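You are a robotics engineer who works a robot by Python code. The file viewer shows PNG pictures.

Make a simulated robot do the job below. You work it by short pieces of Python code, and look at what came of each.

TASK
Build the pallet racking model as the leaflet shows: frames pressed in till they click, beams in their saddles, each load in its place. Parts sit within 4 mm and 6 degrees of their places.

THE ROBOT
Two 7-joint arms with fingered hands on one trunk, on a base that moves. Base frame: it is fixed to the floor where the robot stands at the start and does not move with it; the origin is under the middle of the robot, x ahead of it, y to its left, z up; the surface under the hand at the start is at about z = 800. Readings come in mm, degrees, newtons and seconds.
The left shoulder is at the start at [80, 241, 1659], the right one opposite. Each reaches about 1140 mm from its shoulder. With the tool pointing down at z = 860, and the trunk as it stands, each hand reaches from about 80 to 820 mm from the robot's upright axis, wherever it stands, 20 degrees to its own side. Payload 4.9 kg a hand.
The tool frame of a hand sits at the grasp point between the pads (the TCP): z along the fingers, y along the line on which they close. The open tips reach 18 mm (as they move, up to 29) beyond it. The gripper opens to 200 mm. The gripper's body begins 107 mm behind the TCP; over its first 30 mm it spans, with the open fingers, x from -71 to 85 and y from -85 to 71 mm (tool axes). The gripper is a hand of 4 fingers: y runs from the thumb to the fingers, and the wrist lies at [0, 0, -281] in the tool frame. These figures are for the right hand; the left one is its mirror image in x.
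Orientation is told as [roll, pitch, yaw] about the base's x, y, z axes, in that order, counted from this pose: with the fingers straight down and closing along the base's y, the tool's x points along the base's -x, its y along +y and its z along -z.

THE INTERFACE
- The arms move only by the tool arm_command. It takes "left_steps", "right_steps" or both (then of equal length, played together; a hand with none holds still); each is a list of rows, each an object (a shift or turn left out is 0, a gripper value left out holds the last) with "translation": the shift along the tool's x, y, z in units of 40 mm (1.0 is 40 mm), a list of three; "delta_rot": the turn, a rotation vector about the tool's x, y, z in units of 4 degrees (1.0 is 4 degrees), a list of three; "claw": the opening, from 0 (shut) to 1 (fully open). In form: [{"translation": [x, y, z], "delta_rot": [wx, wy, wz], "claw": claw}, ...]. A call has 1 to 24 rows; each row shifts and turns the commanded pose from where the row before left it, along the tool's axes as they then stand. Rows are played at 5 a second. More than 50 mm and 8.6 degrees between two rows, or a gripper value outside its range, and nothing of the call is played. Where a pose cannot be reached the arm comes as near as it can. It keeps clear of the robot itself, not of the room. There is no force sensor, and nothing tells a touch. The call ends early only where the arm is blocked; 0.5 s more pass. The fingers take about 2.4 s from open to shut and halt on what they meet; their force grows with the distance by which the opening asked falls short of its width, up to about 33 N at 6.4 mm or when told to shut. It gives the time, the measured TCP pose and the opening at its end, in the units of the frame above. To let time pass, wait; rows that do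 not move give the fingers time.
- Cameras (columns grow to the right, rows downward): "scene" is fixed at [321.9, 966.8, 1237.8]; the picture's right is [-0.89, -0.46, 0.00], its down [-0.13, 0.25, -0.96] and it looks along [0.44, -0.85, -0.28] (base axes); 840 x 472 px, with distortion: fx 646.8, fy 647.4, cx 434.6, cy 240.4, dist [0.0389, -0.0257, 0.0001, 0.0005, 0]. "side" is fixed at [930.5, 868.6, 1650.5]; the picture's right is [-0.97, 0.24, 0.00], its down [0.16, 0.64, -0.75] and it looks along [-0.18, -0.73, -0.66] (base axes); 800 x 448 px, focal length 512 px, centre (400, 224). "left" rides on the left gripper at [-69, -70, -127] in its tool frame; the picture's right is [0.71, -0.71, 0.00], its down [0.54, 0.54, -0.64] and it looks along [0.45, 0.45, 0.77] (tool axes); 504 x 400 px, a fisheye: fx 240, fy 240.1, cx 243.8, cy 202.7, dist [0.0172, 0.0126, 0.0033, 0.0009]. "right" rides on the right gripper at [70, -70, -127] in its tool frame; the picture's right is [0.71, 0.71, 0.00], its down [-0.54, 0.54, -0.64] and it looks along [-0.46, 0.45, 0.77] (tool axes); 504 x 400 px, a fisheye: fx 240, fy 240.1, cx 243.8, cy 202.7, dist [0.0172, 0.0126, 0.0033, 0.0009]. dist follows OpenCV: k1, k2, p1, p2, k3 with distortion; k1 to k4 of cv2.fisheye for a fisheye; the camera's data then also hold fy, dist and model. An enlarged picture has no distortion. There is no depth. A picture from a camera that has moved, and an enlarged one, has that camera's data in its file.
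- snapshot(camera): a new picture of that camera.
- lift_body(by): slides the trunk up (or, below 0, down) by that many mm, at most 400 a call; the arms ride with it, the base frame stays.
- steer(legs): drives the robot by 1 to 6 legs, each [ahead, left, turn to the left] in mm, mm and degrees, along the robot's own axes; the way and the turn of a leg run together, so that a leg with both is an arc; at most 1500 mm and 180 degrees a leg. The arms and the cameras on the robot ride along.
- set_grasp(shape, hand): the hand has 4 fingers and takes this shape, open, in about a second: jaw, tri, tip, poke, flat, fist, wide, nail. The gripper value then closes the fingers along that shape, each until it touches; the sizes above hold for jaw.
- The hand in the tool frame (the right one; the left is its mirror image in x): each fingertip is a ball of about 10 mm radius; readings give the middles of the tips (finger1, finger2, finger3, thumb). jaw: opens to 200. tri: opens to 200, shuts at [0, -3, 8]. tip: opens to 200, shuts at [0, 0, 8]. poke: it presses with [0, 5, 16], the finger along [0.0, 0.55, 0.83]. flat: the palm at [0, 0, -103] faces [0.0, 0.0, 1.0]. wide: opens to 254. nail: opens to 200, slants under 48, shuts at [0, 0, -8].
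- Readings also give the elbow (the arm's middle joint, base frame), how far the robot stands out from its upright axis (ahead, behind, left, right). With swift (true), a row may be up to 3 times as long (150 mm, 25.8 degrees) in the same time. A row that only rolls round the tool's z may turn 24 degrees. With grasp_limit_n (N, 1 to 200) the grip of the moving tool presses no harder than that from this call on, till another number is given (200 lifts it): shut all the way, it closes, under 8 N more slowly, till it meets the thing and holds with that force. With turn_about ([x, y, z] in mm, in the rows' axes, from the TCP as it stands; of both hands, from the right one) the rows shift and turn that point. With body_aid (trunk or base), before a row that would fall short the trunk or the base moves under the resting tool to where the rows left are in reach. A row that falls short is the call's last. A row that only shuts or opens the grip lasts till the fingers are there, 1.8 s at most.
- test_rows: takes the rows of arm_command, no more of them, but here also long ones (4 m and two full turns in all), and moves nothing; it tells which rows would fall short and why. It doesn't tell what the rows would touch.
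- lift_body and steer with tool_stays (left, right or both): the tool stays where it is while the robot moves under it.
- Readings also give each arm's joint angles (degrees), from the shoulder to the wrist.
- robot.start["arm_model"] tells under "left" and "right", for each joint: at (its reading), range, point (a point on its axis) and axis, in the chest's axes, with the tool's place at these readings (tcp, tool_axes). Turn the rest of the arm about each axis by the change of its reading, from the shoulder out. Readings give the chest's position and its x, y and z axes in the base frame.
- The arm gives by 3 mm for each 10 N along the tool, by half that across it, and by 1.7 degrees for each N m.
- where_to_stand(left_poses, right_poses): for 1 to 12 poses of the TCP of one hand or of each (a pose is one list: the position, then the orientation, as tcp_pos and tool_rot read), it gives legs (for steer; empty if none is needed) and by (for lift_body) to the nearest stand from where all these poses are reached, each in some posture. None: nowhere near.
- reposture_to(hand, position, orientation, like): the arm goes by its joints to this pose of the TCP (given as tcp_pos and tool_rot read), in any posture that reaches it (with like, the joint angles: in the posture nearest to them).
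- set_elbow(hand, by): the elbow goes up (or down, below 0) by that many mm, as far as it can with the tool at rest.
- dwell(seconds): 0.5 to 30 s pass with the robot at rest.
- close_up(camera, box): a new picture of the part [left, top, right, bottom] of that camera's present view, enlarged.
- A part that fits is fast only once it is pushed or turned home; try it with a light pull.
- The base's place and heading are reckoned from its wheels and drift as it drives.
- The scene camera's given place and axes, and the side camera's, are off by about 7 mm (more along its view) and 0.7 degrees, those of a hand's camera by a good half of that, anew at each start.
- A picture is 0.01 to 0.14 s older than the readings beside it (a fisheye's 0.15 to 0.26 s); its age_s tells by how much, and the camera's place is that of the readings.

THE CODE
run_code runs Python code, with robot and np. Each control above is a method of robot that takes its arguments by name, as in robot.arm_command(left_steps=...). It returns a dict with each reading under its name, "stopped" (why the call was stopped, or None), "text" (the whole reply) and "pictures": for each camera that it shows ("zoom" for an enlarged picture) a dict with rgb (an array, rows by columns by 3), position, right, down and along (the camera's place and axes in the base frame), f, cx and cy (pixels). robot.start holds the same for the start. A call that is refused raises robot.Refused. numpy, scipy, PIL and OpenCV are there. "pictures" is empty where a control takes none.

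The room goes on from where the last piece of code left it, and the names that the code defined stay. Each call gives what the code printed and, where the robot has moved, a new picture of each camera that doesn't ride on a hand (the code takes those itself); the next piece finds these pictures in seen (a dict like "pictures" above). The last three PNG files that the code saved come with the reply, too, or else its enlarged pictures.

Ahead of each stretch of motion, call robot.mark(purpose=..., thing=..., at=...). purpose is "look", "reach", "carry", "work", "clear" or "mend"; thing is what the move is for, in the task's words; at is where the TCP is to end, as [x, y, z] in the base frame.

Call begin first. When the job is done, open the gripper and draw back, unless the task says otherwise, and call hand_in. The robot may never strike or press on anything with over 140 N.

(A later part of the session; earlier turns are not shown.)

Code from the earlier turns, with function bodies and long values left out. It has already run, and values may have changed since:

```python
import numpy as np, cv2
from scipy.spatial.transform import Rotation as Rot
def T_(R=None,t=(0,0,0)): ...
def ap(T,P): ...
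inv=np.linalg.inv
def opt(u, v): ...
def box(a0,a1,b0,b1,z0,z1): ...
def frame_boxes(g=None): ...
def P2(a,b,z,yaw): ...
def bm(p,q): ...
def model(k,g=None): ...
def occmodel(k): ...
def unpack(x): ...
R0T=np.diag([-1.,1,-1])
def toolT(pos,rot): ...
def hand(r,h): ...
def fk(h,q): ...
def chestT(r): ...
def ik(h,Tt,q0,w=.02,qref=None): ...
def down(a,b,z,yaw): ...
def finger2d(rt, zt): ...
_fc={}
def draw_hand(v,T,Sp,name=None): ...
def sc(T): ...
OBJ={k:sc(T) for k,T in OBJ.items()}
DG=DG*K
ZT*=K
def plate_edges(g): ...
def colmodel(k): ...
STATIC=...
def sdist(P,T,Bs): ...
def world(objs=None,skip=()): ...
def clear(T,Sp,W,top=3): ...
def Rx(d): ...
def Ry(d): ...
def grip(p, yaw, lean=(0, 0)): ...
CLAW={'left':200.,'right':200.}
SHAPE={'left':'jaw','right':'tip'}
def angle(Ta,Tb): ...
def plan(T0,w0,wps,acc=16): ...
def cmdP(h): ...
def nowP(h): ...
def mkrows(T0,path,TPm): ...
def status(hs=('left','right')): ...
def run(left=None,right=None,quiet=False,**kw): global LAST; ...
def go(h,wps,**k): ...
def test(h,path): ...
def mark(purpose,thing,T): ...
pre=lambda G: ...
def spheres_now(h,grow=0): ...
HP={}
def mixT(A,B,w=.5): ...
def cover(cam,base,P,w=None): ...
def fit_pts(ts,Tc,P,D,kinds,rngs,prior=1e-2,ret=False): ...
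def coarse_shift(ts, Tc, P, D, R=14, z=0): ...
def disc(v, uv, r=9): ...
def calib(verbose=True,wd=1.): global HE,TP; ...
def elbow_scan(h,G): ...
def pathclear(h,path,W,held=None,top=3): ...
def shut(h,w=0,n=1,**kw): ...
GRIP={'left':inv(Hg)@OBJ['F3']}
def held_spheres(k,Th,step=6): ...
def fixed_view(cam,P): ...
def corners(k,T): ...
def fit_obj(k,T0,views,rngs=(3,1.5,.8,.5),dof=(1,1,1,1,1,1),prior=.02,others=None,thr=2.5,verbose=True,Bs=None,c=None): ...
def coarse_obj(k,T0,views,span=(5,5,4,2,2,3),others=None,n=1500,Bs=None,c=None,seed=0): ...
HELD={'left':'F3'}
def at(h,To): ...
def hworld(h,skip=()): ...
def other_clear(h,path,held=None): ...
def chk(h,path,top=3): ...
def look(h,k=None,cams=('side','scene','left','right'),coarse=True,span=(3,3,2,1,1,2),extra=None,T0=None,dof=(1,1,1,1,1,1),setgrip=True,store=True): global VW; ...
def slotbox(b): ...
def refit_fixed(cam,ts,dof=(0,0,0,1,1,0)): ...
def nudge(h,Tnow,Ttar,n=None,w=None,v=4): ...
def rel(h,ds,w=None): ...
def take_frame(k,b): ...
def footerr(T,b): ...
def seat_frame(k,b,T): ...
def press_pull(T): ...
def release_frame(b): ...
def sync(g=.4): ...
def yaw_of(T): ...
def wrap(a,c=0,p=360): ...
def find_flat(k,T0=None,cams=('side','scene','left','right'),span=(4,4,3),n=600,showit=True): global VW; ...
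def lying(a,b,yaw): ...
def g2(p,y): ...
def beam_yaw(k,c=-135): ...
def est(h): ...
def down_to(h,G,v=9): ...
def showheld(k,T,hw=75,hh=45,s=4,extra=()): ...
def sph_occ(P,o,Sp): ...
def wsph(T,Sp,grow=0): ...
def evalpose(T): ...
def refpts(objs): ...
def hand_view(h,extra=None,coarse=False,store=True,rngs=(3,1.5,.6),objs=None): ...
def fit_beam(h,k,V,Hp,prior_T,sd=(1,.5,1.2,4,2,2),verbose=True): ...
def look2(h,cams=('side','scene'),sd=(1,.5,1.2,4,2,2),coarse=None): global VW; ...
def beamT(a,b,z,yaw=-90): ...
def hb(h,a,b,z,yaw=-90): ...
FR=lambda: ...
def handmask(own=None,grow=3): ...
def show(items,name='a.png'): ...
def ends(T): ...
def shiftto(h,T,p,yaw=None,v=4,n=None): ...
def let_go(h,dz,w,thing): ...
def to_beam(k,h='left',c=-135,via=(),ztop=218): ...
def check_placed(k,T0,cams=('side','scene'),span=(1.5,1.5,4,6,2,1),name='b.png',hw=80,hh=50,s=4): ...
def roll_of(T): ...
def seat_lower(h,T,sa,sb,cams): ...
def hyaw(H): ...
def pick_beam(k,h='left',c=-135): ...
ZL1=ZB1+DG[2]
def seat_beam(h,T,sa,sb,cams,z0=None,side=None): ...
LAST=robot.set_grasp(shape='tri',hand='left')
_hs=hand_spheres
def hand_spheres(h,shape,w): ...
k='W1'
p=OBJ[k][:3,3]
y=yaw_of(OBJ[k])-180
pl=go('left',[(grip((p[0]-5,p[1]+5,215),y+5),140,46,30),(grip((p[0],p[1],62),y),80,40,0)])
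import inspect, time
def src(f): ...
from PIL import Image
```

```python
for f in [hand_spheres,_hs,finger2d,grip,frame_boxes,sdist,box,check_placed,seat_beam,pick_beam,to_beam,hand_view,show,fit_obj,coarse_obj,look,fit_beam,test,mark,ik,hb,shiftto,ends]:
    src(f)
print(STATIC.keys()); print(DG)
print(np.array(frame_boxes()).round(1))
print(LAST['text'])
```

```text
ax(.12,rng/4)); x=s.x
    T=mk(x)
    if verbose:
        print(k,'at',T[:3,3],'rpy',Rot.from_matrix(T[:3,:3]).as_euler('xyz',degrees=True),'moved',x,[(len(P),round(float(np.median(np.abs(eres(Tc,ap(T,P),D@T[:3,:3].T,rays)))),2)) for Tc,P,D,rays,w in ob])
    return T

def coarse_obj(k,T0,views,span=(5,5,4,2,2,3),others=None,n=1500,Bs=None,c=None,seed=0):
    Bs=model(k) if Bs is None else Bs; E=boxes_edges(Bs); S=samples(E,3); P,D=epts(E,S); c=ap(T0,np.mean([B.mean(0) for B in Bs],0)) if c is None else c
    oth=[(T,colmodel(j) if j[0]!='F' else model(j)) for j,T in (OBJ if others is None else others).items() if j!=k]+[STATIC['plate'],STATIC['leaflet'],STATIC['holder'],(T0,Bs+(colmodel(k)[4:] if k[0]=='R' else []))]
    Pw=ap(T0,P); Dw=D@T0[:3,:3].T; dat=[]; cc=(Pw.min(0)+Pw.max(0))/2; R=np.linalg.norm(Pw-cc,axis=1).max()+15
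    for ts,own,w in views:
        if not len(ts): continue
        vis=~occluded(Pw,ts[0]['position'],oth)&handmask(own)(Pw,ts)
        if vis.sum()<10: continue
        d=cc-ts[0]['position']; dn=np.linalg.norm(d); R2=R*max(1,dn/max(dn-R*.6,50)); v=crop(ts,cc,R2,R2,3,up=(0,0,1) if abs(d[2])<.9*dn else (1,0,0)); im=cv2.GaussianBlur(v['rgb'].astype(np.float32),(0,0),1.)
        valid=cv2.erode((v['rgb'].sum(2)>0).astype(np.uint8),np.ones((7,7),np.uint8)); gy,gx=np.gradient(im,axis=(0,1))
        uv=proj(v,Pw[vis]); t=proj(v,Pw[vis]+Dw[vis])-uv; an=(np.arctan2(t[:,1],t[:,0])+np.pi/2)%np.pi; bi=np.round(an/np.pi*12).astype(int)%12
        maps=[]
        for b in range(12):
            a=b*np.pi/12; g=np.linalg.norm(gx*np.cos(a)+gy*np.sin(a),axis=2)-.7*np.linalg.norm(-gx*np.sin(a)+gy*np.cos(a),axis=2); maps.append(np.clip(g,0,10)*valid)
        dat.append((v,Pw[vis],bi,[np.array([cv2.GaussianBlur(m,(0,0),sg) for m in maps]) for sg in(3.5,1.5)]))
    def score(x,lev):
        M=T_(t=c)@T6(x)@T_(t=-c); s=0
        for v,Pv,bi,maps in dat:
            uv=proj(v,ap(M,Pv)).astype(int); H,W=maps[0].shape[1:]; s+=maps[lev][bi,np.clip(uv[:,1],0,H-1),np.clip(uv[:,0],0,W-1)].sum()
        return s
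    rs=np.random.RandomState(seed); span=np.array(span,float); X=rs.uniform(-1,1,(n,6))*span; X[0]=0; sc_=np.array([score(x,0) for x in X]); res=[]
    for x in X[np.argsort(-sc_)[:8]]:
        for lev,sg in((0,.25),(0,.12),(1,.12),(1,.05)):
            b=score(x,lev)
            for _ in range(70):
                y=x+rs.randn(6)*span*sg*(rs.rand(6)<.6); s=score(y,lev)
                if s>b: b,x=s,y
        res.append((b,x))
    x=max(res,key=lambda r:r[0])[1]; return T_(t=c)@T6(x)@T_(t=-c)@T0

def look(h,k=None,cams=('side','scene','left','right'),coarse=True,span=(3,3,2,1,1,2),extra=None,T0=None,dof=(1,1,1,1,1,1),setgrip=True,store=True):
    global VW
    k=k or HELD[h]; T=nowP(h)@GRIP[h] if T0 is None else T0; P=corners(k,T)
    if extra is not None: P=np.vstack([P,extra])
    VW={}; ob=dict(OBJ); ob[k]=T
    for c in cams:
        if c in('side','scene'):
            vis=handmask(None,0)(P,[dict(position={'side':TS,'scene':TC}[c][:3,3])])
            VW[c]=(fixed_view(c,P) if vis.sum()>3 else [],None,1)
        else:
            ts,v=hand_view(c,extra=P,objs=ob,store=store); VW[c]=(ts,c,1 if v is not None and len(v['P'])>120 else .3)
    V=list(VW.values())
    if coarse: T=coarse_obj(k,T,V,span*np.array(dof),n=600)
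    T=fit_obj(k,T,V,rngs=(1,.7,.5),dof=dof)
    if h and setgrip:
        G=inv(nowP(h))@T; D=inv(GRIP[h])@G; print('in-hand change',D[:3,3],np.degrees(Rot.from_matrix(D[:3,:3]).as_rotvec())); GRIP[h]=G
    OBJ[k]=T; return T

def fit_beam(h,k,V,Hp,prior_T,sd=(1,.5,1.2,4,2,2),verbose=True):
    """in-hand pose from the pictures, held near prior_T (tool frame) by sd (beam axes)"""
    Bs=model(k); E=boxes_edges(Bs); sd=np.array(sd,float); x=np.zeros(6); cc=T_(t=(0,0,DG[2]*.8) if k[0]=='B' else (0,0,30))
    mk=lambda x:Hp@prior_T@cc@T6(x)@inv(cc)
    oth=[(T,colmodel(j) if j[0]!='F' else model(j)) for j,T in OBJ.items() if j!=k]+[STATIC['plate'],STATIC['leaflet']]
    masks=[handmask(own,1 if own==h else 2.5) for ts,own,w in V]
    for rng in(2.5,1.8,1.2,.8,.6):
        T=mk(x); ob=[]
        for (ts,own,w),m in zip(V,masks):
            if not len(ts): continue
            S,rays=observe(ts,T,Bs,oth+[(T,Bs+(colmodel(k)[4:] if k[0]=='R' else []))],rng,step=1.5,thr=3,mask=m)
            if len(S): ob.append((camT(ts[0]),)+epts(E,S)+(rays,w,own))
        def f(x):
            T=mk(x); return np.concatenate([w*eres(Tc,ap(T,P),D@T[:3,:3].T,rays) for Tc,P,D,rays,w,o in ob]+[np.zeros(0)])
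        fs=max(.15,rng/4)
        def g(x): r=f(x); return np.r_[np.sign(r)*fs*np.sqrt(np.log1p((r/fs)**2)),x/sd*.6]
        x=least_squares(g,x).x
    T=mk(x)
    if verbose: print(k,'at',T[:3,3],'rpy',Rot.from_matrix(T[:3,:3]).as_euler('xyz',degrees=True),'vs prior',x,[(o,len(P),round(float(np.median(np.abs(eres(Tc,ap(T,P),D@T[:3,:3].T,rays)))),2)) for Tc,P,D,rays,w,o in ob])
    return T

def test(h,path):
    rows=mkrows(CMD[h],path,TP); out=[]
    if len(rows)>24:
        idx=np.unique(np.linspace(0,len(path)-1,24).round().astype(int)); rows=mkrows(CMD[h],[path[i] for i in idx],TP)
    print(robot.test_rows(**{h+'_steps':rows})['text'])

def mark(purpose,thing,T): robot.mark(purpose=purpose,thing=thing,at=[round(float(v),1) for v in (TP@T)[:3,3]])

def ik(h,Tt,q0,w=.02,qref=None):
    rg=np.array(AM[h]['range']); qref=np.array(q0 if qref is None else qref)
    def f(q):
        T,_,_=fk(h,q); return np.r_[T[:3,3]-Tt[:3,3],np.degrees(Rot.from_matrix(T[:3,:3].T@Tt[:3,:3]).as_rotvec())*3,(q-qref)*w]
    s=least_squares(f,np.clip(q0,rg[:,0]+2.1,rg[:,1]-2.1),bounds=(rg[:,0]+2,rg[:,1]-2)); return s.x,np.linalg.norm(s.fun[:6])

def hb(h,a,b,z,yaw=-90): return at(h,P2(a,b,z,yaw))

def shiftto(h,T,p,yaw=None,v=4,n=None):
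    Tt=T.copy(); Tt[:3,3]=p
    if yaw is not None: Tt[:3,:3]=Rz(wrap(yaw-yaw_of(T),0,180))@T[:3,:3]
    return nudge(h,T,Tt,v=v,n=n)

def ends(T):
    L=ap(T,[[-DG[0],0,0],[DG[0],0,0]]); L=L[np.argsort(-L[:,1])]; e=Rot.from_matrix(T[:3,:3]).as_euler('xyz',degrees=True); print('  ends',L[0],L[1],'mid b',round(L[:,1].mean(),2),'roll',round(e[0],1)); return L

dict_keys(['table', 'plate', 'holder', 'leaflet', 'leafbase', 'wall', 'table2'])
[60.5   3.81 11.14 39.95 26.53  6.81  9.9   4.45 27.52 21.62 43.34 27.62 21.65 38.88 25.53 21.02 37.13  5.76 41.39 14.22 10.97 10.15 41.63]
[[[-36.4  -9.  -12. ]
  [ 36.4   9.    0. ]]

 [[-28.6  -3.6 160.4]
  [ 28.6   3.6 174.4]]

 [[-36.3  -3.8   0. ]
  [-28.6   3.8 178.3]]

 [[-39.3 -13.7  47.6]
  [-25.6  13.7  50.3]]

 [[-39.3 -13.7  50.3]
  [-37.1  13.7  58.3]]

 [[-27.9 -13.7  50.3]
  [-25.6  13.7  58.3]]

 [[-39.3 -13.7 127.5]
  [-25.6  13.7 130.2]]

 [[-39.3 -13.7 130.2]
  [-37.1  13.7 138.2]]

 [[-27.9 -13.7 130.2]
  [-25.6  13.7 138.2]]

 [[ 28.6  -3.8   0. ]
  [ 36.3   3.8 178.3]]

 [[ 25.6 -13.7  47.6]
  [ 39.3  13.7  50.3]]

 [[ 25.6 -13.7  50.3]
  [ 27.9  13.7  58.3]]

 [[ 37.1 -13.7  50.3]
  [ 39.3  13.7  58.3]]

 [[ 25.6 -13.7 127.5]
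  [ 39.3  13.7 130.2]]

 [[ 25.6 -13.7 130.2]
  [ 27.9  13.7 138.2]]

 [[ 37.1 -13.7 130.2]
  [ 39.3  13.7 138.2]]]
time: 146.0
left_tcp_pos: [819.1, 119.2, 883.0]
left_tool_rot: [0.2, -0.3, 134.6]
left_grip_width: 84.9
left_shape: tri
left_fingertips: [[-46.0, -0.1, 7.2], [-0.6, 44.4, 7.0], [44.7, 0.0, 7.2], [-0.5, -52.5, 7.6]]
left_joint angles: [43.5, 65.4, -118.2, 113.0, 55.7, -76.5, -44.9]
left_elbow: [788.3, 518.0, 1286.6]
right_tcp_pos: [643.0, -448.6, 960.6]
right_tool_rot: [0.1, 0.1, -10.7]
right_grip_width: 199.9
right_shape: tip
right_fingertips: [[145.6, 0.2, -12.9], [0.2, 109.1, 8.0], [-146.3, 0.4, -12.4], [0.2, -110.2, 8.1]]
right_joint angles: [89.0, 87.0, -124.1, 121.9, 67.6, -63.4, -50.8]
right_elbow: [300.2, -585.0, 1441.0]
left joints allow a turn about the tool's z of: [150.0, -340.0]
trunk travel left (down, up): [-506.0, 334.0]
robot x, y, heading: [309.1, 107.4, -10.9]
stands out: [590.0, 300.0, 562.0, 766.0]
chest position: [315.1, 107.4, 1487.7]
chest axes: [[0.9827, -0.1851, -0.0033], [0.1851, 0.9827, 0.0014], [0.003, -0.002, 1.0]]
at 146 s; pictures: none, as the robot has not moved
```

```python
r=robot.close_up(camera='scene',box=[400,150,580,320]); Image.fromarray(r['pictures']['zoom']['rgb']).save('/tmp/z1.png')
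r=robot.close_up(camera='side',box=[220,55,340,245]); Image.fromarray(r['pictures']['zoom']['rgb']).save('/tmp/z2.png')
r=robot.snapshot(camera='right'); Image.fromarray(r['pictures']['right']['rgb']).save('/tmp/z3.png')
```

```text
at 146 s; pictures: z1.png, z2.png, z3.png
```

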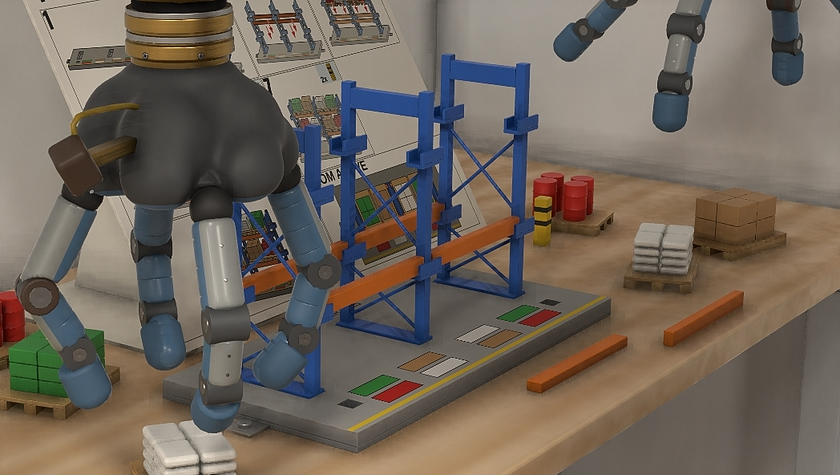

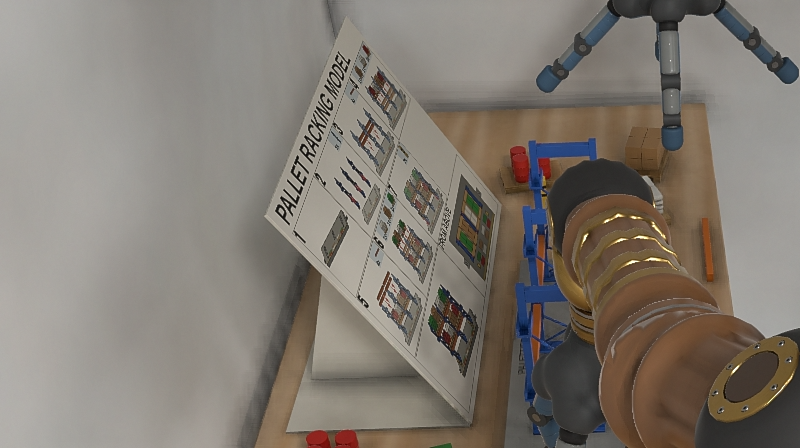

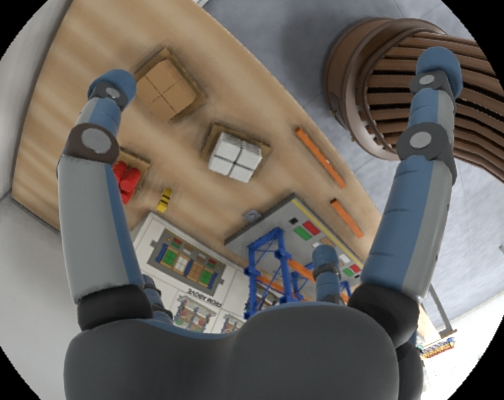

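```python
_fc.clear()
def hand_spheres(h,shape,w):
    key=(h,shape,round(w))
    if key in _fc: return _fc[key]
    out=[]; sx=1 if h=='right' else -1
    for i,d in enumerate(([1,0],[0,1],[-1,0],[0,-1])):
        P=finger2d(145,-12.4) if (shape in('tip','nail') and i%2==0) else finger2d(round(w)/2+10,8)
        for j,(rad,n) in enumerate(((12,22),(11.5,15),(11.5,8))):
            for s in np.linspace(0,1,n):
                p=P[j]*(1-s)+P[j+1]*s; out.append([d[0]*p[0],d[1]*p[0],p[1],rad if (j<2 or s<.7) else 10.3,i+(.5 if j==2 else 0)])
    for z,R,rad in((-111,61,8),(-125,60,9),(-140,52,10),(-160,35,10),(-185,25,12),(-215,28,14),(-250,35,15),(-285,40,20),(-111,45,8),(-111,30,8),(-111,14,8)):
        for a in np.linspace(0,2*np.pi,max(8,int(R*.7)),endpoint=False): out.append([R*np.cos(a),R*np.sin(a),z,rad,4])
    for p in((70,-70,-130),(76,-76,-140),(58,-58,-135),(70,-70,-152)): out.append([sx*p[0],p[1],p[2],15,5])
    _fc[key]=np.array(out); return _fc[key]
print(finger2d(145,-12.4))
TOP={'W':37.2,'N':43.3,'R':42.0,'G':38.9}
def lgrip(k,s,off,under,th,hy):
    """hand pose in the load's frame; s=+-1 near side along the load's y; hy=+-90"""
    return grip((0,-s*off,TOP[k[0]]-under),hy,(-s*th,0))
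def ltarget(b,z,yaw,sb,dl=0,up=0):
    # sb: side (along b) of the near frame; roll dl about the near bottom edge
    e=T_(t=(0,b+sb*DG[4],z)); return T_(t=(0,0,up))@e@T_(Rx(-sb*dl))@inv(e)@P2(0,b,z,yaw)
def rep(h,k,b,sb,off,under,th,dl,hy,extra={},short=0,up=0):
    Tt=ltarget(b-sb*short,ZL1,0,sb,dl,up); H=Tt@lgrip(k,sb,off,under,th,hy); ob={j:T for j,T in OBJ.items() if j!=k}; ob.update(extra)
    print(k,(off,under,th,dl,short,up),clear(H,hand_spheres(h,'tip',54),world(ob),4))
for a in [(16,2.5,15.5,0),(16,2.5,15.5,4),(16,2.5,15.5,6),(18,2,15.5,4),(18,2,15.5,6)]: rep('left','W1',37.1,-1,*a,90,short=1)
ex={'W1':P2(0,37.1,ZL1,0)}
for a in [(15,3,18,0),(15,3,20,0),(15,3,22,0),(15,3,17,3)]: rep('right','N2',-37.1,1,*a,-90,extra=ex,short=.5)
ex['N2']=P2(0,-37.1,ZL1,0)
for a in [(14,2.5,12,4),(14,2.5,12,6),(14,2.5,12,8),(11,2.5,12,8)]: rep('left','R1',95.05,1,*a,90,extra=ex,short=.5)
for a in [(14,2.5,17.5,0),(14,2.5,17.5,3),(11,2.5,17.5,4)]: rep('right','R2',-95.05,-1,*a,-90,extra=ex,short=.5)
print(STATIC['leafbase'],STATIC['plate'])
```

```text
[[  56.5  -105.  ]
 [  99.34  -60.18]
 [ 127.53  -30.68]
 [ 145.    -12.4 ]]
W1 (16, 2.5, 15.5, 0, 1, 0) [(-0.9, 'F1', 2.0), (16.9, 'F2', 4.0), (22.3, 'B5', 0.5), (22.5, 'B6', 0.5)]
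W1 (16, 2.5, 15.5, 4, 1, 0) [(2.9, 'F1', 2.0), (18.2, 'F2', 4.0), (19.6, 'B5', 0.5), (19.7, 'B6', 0.5)]
W1 (16, 2.5, 15.5, 6, 1, 0) [(5.0, 'F1', 2.0), (17.6, 'F2', 3.0), (18.7, 'B5', 0.5), (18.8, 'B6', 0.5)]
W1 (18, 2, 15.5, 4, 1, 0) [(4.3, 'F1', 2.0), (18.1, 'F2', 4.0), (19.7, 'B5', 0.5), (19.9, 'B6', 0.5)]
W1 (18, 2, 15.5, 6, 1, 0) [(6.5, 'F1', 2.0), (18.7, 'F2', 3.0), (18.9, 'B5', 0.5), (19.0, 'B6', 0.5)]
N2 (15, 3, 18, 0, 0.5, 0) [(4.5, 'F3', 2.0), (8.4, 'W1', 0.0), (21.2, 'F2', 4.0), (22.0, 'B1', 0.5)]
N2 (15, 3, 20, 0, 0.5, 0) [(5.9, 'F3', 2.0), (6.7, 'W1', 0.0), (20.0, 'B1', 0.5), (20.1, 'B4', 0.5)]
N2 (15, 3, 22, 0, 0.5, 0) [(5.2, 'W1', 0.0), (7.4, 'F3', 2.0), (18.5, 'F2', 1.0), (18.8, 'B1', 0.5)]
N2 (15, 3, 17, 3, 0.5, 0) [(6.8, 'F3', 2.0), (9.5, 'W1', 0.0), (20.2, 'F2', 1.0), (20.8, 'B1', 0.5)]
R1 (14, 2.5, 12, 4, 0.5, 0) [(2.7, 'F2', 0.0), (16.6, 'W1', 3.5), (22.4, 'F1', 3.0), (31.9, 'B1', 1.5)]
R1 (14, 2.5, 12, 6, 0.5, 0) [(4.6, 'F2', 0.0), (18.3, 'W1', 3.5), (20.6, 'F1', 3.0), (33.2, 'B1', 1.5)]
R1 (14, 2.5, 12, 8, 0.5, 0) [(6.7, 'F2', 0.0), (18.7, 'F1', 3.0), (20.0, 'W1', 3.5), (34.5, 'B1', 1.5)]
R1 (11, 2.5, 12, 8, 0.5, 0) [(5.0, 'F2', 0.0), (16.4, 'F1', 3.0), (22.6, 'W1', 3.5), (34.0, 'B1', 1.5)]
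R2 (14, 2.5, 17.5, 0, 0.5, 0) [(3.1, 'F2', 0.0), (13.5, 'N2', 1.5), (21.0, 'F3', 4.0), (29.2, 'B5', 3.5)]
R2 (14, 2.5, 17.5, 3, 0.5, 0) [(6.2, 'F2', 0.0), (15.5, 'N2', 1.5), (19.1, 'F3', 1.0), (31.3, 'B5', 3.5)]
R2 (11, 2.5, 17.5, 4, 0.5, 0) [(5.8, 'F2', 0.0), (17.2, 'F3', 1.0), (19.0, 'N2', 1.5), (31.7, 'B5', 3.5)]
(array([[1., 0., 0., 0.],
       [0., 1., 0., 0.],
       [0., 0., 1., 0.],
       [0., 0., 0., 1.]]), [array([[ 103.  , -310.  ,  -13.77],
       [ 292.  ,  110.  ,  -10.  ]]), array([[ 250.  , -230.  ,  -13.77],
       [ 292.  ,   30.  ,  230.  ]])]) (array([[1., 0., 0., 0.],
       [0., 1., 0., 0.],
       [0., 0., 1., 0.],
       [0., 0., 0., 1.]]), [array([[ -94.94, -170.03,  -13.77],
       [  64.79,  170.03,    0.  ]])])
at 146 s; pictures: none, as the robot has not moved
```

```python
GW=lgrip('W1',-1,16.5,2.5,15.5,90); G=OBJ['W1']@GW
print(G[:3,3],clear(G,hand_spheres('left','tip',70),world(),4))
C=cmdP('left'); up=lambda T,z,a=0,b=0:T_(t=(a,b,z))@T
mid=mixT(C,up(G,30),.5); mid[:3,3]=(-50,316,72)
sv=SHAPE['left'],CLAW['left']; SHAPE['left']='tip'; CLAW['left']=200
pl=go('left',[(mid,130,40,20),(up(G,24),72,30,0)]); chk('left',pl,5); test('left',pl)
print(clear(C,hand_spheres('left','tip',200),world(),4))
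SHAPE['left'],CLAW['left']=sv
```

```text
[-44.65 294.83  28.64] [(5.3, 'table', 0.5), (7.2, 'W1', 1.5), (21.2, 'plate', 0.5), (43.9, 'G2', 2.5)]
left 17 rows [(11.7, 'F1', 0.5, 8), (18.0, 'W1', 1.5, 16), (25.6, 'plate', 0.5, 13), (29.3, 'G2', 3.5, 0), (29.3, 'table', 0.5, 16)] other hand 355.5
every row is in reach
left fingertips at the last pose, as now bent (base frame): [[862.0, 161.0, 871.0], [799.0, 162.0, 859.0], [801.0, 100.0, 847.0], [868.0, 92.0, 859.0]]
[(28.2, 'G2', 3.5), (54.9, 'F1', 0.5), (57.4, 'P1', 3.5), (58.2, 'G1', 0.5)]
at 146 s; pictures: scene, side
```

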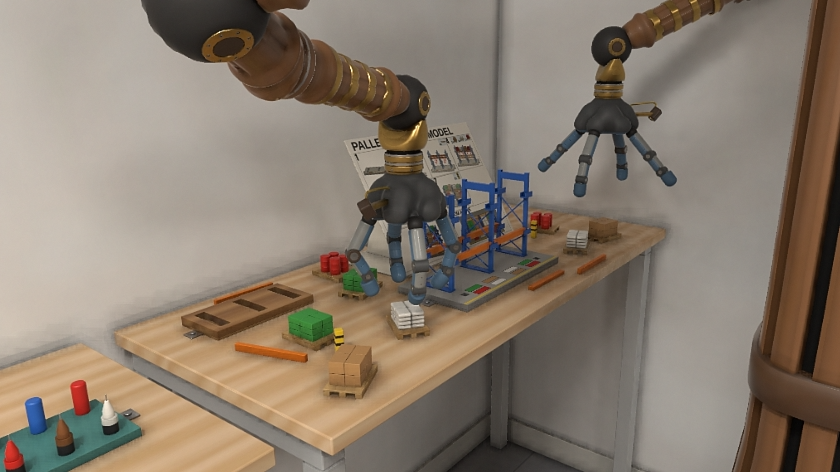

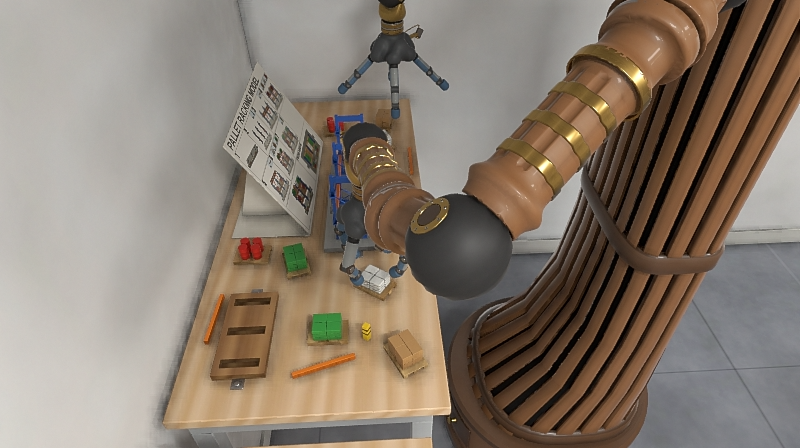

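```python
mark('reach','white load',G)
LAST=robot.set_grasp(shape='tip',hand='left'); SHAPE['left']='tip'; CLAW['left']=200
print(LAST['left_fingertips'])
mid[:3,3]=(-50,321,72)
pl=go('left',[(mid,130,40,20),(up(G,24),72,30,0)]); chk('left',pl,3)
run(left=pl); time.sleep(1); sync()
print(LAST['left_fingertips'])
T=find_flat('W1',cams=('side','scene','left'))
print(HP['left'][:3,3]-nowP('left')[:3,3], est('left')[:3,3]-cmdP('left')[:3,3])
```

```text
[[-134.8, 0.2, -5.3], [-0.2, 105.4, 9.2], [135.8, -0.7, -6.0], [0.5, -107.5, 8.9]]
left 17 rows [(15.8, 'F1', 0.5, 8), (18.0, 'W1', 1.5, 16), (25.6, 'plate', 0.5, 13)] other hand 357.8
t 150.9 rows 17
left tcp [-45.37 296.47  52.67] rpy [  0.18 -15.49  55.29] err [-0.72  1.63  0.03] [-0.2   0.01 -0.07] w 70.8 q [23.0, 80.0, -133.0, 112.0, 54.0, -70.0, -110.0] elbow [-60. 569. 574.]
[[-143.8, -1.4, -10.7], [0.2, 41.7, 7.0], [142.3, 0.0, -10.1], [0.8, -41.5, 7.4]]
left view 349 / 374 med 0.078 tcp [-47.31 295.14  49.97] - reading [-1.84 -0.99 -2.75] 
W1 at [-52.87 282.91 -13.77] rpy [  0.     0.   -35.06] moved [ 0.25 -0.03  0.25] [(331, 0.2), (357, 0.2), (274, 0.11)]
  shift [-0.02 -0.13  0.  ] -0.28
[-1.94 -1.32 -2.7 ] [-1.33  0.15 -1.33]
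at 151 s; pictures: scene, side, a.png
```

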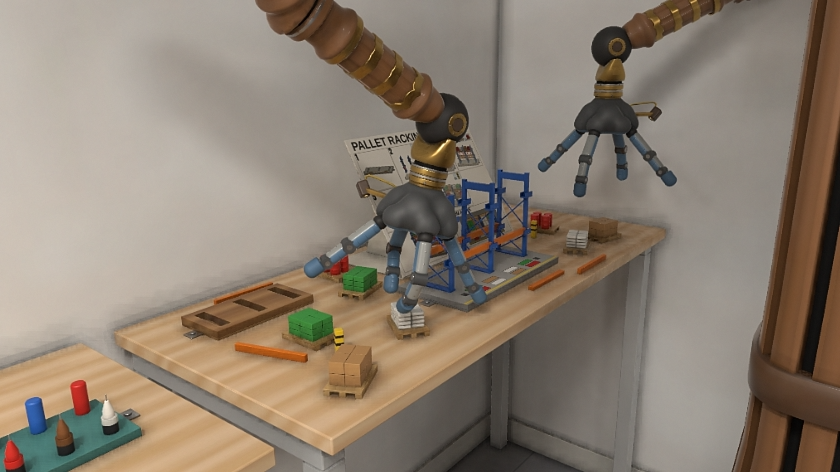

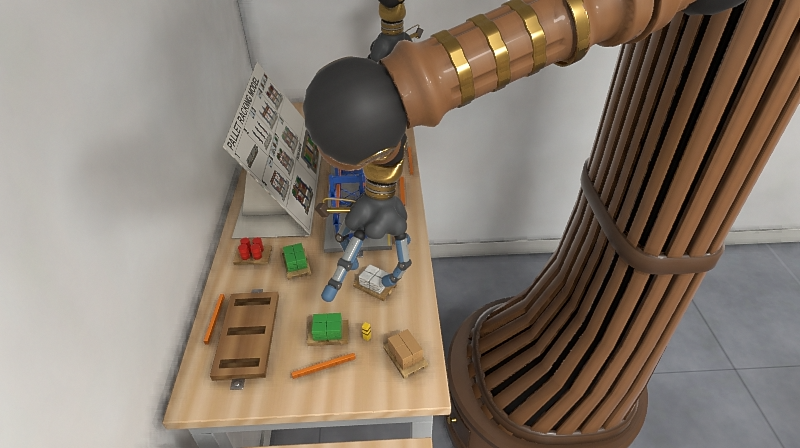

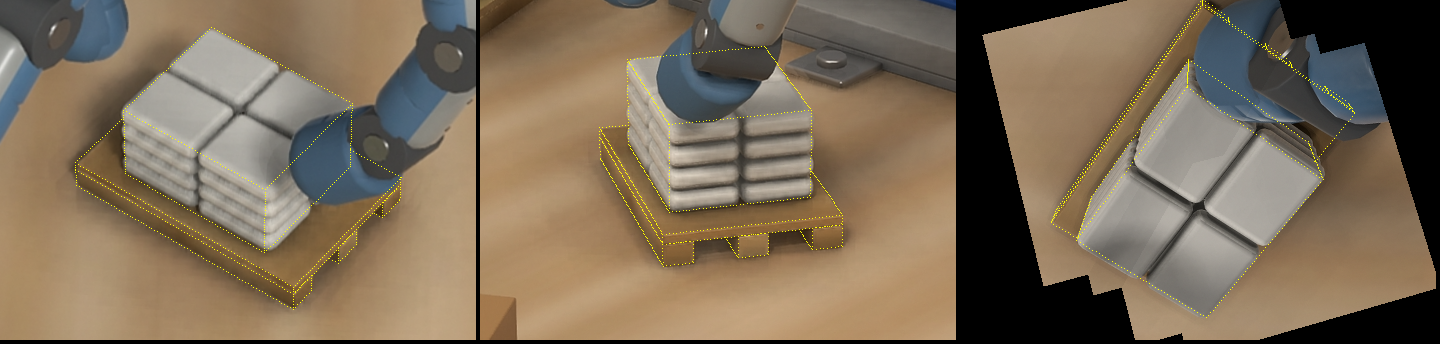

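```python
def pick_load(k,h,GL,lim=22):
    G=OBJ[k]@GL; E0=est(h); C0_=cmdP(h)
    pl=down_to(h,G); pl+=[(pl[-1][0],0)]*2
    run(**{h:pl},grasp_limit_n=lim,quiet=True); print('w',LAST[h+'_grip_width'],LAST[h+'_fingertips']); status([h])
    Hn=cmdP(h)@inv(C0_)@E0; GRIP[h]=inv(Hn)@OBJ[k]; HELD[h]=k
def gripinfo(h):
    k=HELD[h]; Hl=inv(GRIP[h]); f=np.array(LAST[h+'_fingertips']); print('tips in load frame',ap(Hl,f[[1,3]]).round(1).tolist(),'hand rpy',Rot.from_matrix(Hl[:3,:3]@R0T).as_euler('xyz',degrees=True))
pick_load('W1','left',GW); time.sleep(1)
T=look2('left',sd=(1.5,1.5,1.5,2,2,2)); gripinfo('left'); showheld('W1',T,hw=70,hh=55,s=4)
```

```text
w 53.8 [[-127.7, -0.3, 1.2], [-1.5, 35.1, 6.9], [126.6, 0.2, -0.3], [0.1, -34.1, 5.9]]
left tcp [-43.99 292.95  29.97] rpy [  0.38 -15.39  54.69] err [-0.7  -1.56 -0.  ] [-0.38  0.11  0.22] w 53.8 q [22.0, 78.0, -134.0, 109.0, 53.0, -69.0, -111.0] elbow [-59. 560. 555.]
left view 269 / 317 med 0.106 tcp [-44.98 293.5   28.09] - reading [-1.78  0.09 -2.02] 
W1 at [-53.08 282.41 -12.87] rpy [  0.55   0.59 -35.69] vs prior [ 0.16  0.31  1.5   0.35  0.11 -0.49] [('left', 411, 0.19), (None, 356, 0.3), (None, 458, 0.17)]
tips in load frame [[-35.4, 17.1, 34.5], [33.8, 15.9, 35.2]] hand rpy [ -0.12 -15.15  90.52]
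at 154 s; pictures: scene, side, a.png
```

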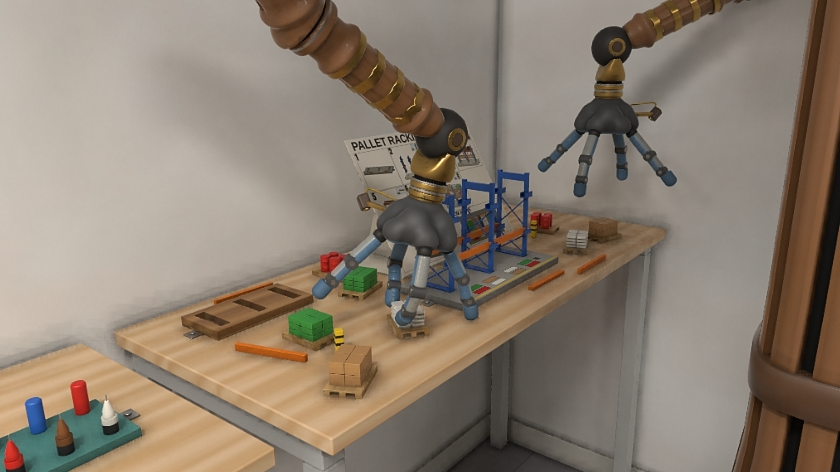

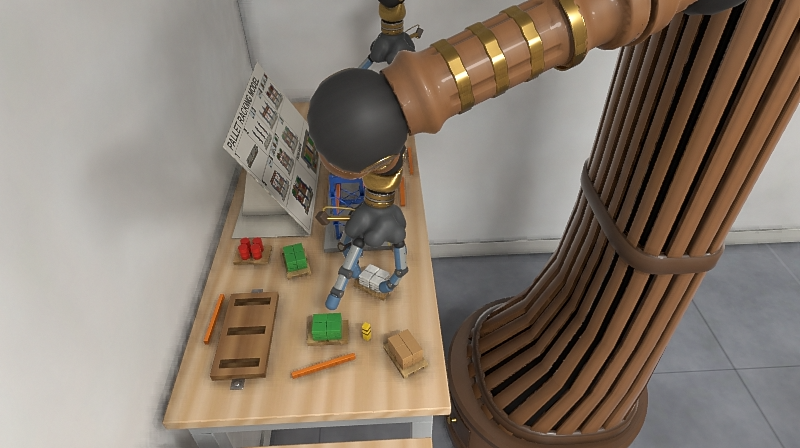

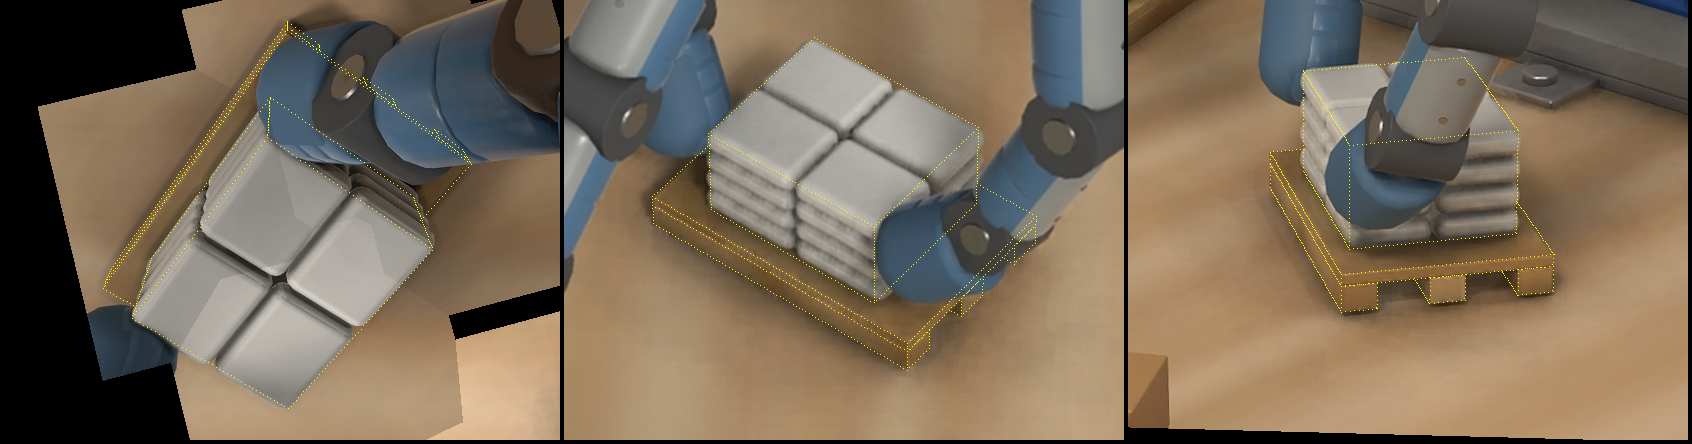

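```python
r=robot.snapshot(camera='left'); print(r['text'])
Image.fromarray(r['pictures']['left']['rgb']).save('/tmp/z3.png')
r=robot.close_up(camera='scene',box=[300,170,510,345]); Image.fromarray(r['pictures']['zoom']['rgb']).save('/tmp/z1.png')
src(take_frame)
print(robot.start.keys())
```

```text
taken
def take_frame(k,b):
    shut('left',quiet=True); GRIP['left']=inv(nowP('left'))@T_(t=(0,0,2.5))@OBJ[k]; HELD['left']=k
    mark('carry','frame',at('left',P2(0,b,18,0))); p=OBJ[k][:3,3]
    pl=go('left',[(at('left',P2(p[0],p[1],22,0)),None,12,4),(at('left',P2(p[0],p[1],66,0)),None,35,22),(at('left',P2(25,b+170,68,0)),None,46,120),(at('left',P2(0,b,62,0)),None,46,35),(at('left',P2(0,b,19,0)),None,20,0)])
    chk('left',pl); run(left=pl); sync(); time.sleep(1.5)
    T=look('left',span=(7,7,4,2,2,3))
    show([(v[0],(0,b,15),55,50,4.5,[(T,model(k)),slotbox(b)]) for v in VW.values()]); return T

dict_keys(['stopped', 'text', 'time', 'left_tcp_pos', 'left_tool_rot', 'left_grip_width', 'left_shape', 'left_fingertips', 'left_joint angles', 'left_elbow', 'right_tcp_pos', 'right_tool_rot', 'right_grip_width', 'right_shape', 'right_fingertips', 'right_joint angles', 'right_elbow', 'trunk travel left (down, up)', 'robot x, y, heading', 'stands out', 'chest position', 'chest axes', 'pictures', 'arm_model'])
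at 154 s; pictures: z3.png, z1.png
```

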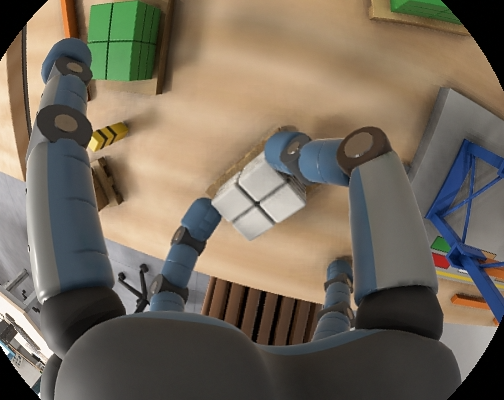

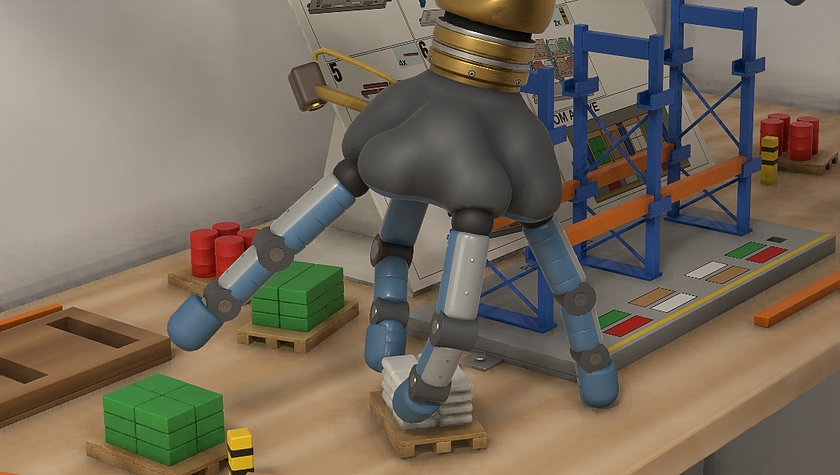

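```python
Tt=ltarget(37.1,ZL1,0,-1,4); mark('carry','white load',at('left',Tt))
run(left=rel('left',[(0,0,0),(0,0,2),(0,0,4),(0,0,6),(0,0,4)],w=0),grasp_limit_n=7); print(LAST['left_fingertips']); time.sleep(1)
T=look2('left',sd=(1.5,1.5,1.5,5,2,2),coarse=(2,3,3,10,2,2)); gripinfo('left'); showheld('W1',T,hw=70,hh=55,s=4)
```

```text
t 155.2 rows 5
left tcp [-42.53 293.84  45.27] rpy [  0.38 -15.49  54.69] err [ 0.76 -0.67 -0.7 ] [-0.38  0.01  0.22] w 53.2 q [23.0, 80.0, -133.0, 111.0, 54.0, -70.0, -111.0] elbow [-61. 564. 568.]
[[-115.7, 0.1, 5.6], [-0.4, 36.2, 7.5], [115.4, 0.4, 5.8], [0.0, -34.6, 8.3]]
left view 339 / 363 med 0.076 tcp [-45.32 293.79  43.51] - reading [-2.1  -0.22 -1.9 ] 
W1 at [-52.56 282.92   1.87] rpy [  2.27   0.4  -35.51] vs prior [ 0.21 -0.13 -0.36 -0.01  0.14 -0.  ] [('left', 402, 0.24), (None, 329, 0.14), (None, 498, 0.15)]
tips in load frame [[-36.9, 16.6, 33.9], [33.9, 16.8, 33.0]] hand rpy [ -0.02 -13.25  90.36]
at 155 s; pictures: scene, side, a.png
```

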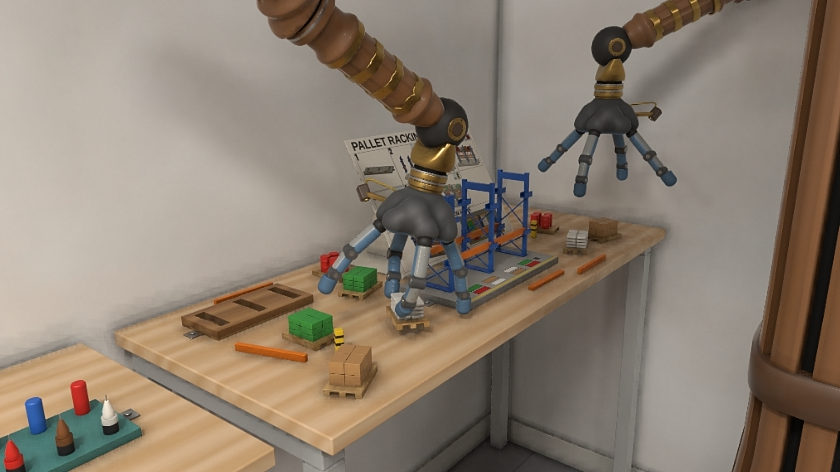

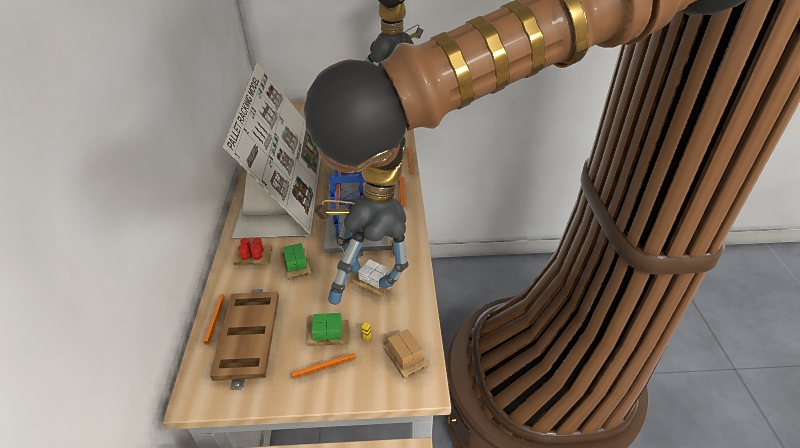

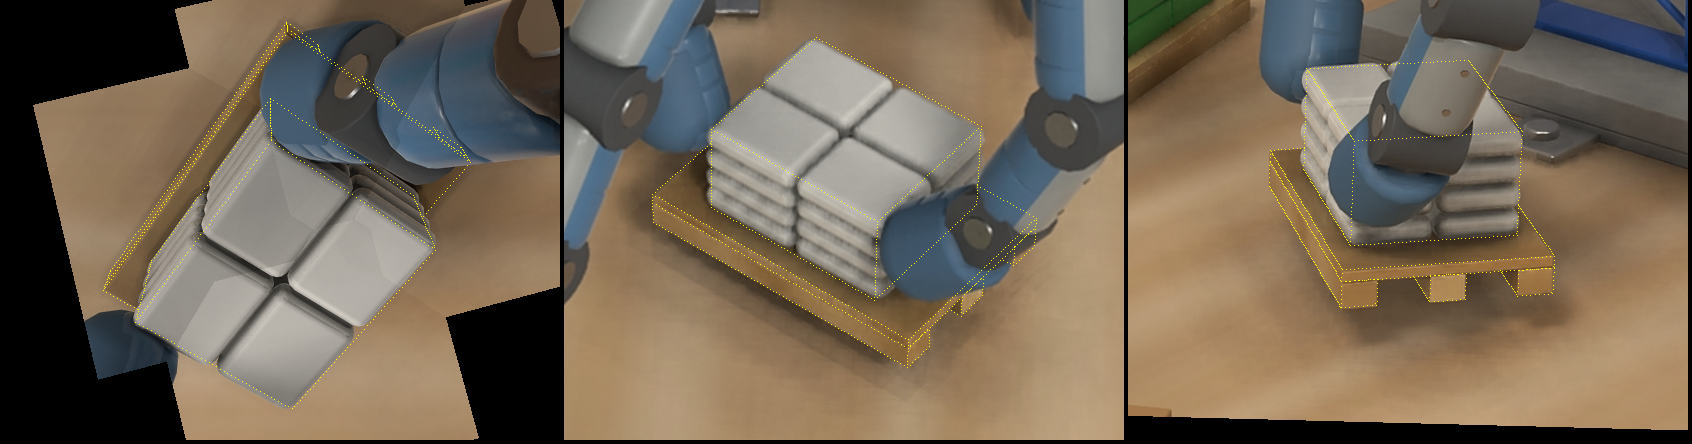

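```python
mark('mend','white load',up(cmdP('left'),-8))
pl=rel('left',[(0,0,-4),(0,0,-4)],w=0); pl+=[(pl[-1][0],49.5)]*2
run(left=pl,grasp_limit_n=200); print(LAST['left_fingertips'])
LAST=robot.dwell(seconds=1); print(LAST['left_grip_width'],LAST['left_fingertips'])
T=look2('left',sd=(1.5,1.5,1.5,5,2,2),coarse=(2,3,3,10,2,2)); gripinfo('left'); showheld('W1',T,hw=70,hh=55,s=4)
```

```text
t 156.5 rows 4
left tcp [-42.63 294.33  38.57] rpy [  0.38 -15.49  54.69] err [ 0.67 -0.18  0.6 ] [-0.38  0.01  0.22] w 53.2 q [23.0, 79.0, -134.0, 110.0, 54.0, -70.0, -111.0] elbow [-59. 561. 562.]
[[-115.7, 0.1, 5.6], [-0.4, 35.3, 7.3], [116.5, 0.4, 6.3], [0.3, -33.6, 7.4]]
52.5 [[-115.0, 0.1, 6.4], [-1.2, 35.1, 6.6], [116.5, 0.4, 6.3], [0.9, -33.2, 8.1]]
left view 313 / 332 med 0.067 tcp [-45.5  293.81  36.05] - reading [-2.49 -0.6  -2.05] 
W1 at [-52.28 283.97  -4.56] rpy [  3.07  -0.31 -35.51] vs prior [-0.13  0.44  0.55 -0.14 -1.29  0.67] [('left', 400, 0.23), (None, 329, 0.14), (None, 462, 0.12)]
tips in load frame [[-35.2, 16.5, 34.2], [33.1, 15.2, 31.4]] hand rpy [  0.77 -12.47  90.17]
at 157 s; pictures: scene, side, a.png
```

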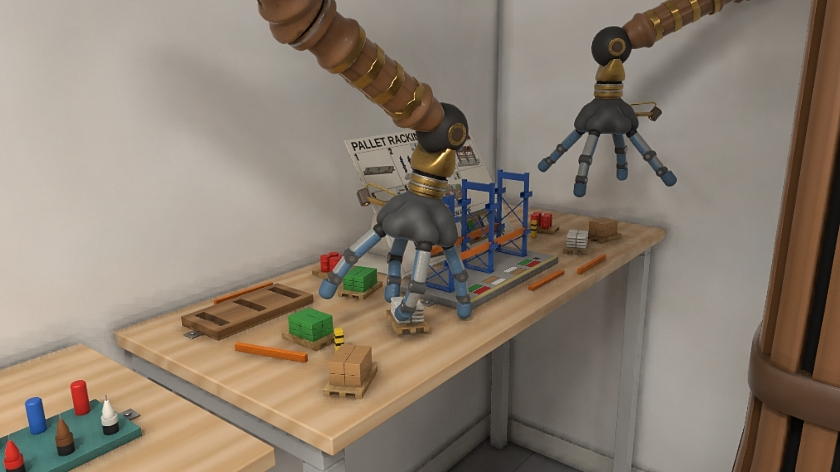

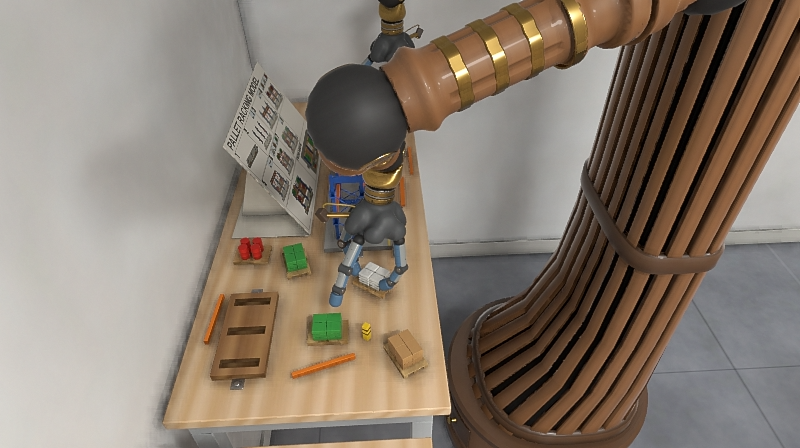

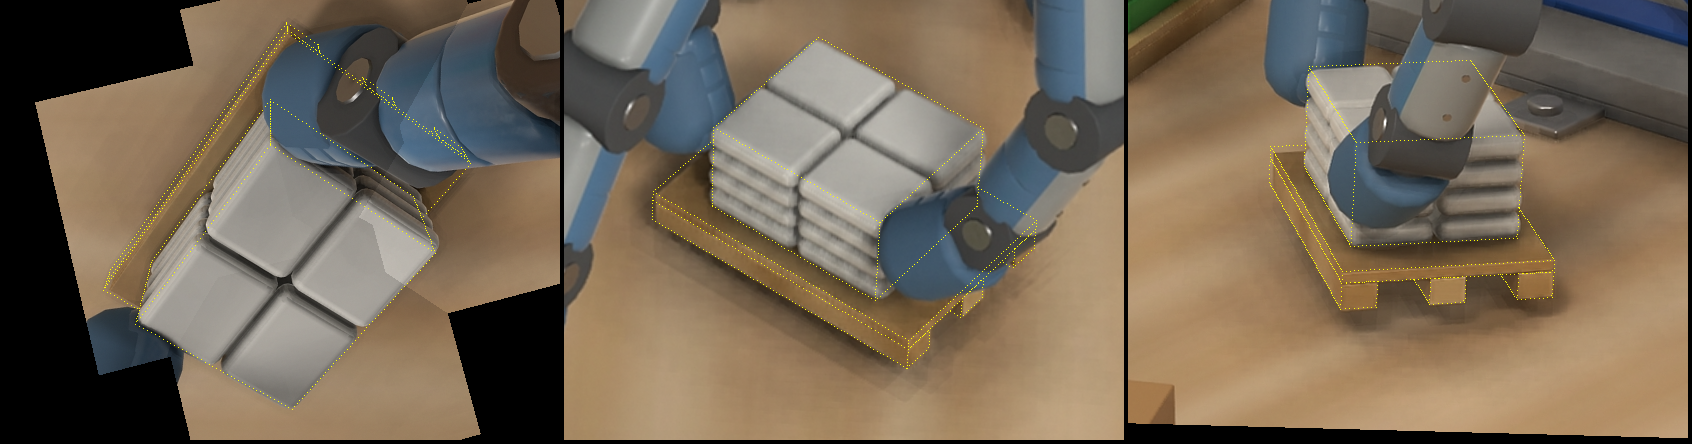

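```python
T=OBJ['W1']; Tt=P2(T[0,3],T[1,3],ZT+.3,yaw_of(T)); 
pl=nudge('left',T,Tt,n=3); print(clear(pl[-1][0],hand_spheres('left','jaw',211),world(skip=('W1',)),2))
mark('mend','white load',pl[-1][0])
run(left=pl+[(pl[-1][0],70)]); HELD['left']=None; OBJ['W1']=Tt; print(LAST['left_fingertips'])
time.sleep(1); T=find_flat('W1',cams=('side','scene','left'))
r=robot.test_rows(left_steps=[{'translation':[0,0,0]}]); print(r['text'])
```

```text
[(-1.0, 'table', 0.5), (9.9, 'G2', 2.5)]
t 159.6 rows 4
left tcp [-42.34 294.99  27.57] rpy [  0.48 -12.69  54.69] err [-0.54 -1.22 -0.69] [-0.17 -0.26  0.13] w 71.3 q [24.0, 79.0, -134.0, 109.0, 54.0, -66.0, -114.0] elbow [-66. 573. 558.]
[[-142.3, -0.2, -9.1], [0.1, 44.6, 7.9], [145.1, 0.2, -12.6], [-0.5, -45.2, 8.1]]
left view 262 / 274 med 0.078 tcp [-44.19 295.53  26.45] - reading [-1.91  0.4  -0.62] 
W1 at [-52.33 284.18 -13.47] rpy [  0.     0.   -35.97] moved [-0.07 -0.1  -0.55] [(298, 0.27), (320, 0.16), (333, 0.2)]
  shift [-0.05  0.21  0.  ] -0.46
every row is in reach
left fingertips at the last pose, as now bent (base frame): [[931.0, 224.0, 881.0], [803.0, 162.0, 834.0], [729.0, 29.0, 821.0], [865.0, 98.0, 833.0]]
at 160 s; pictures: scene, side, a.png
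```

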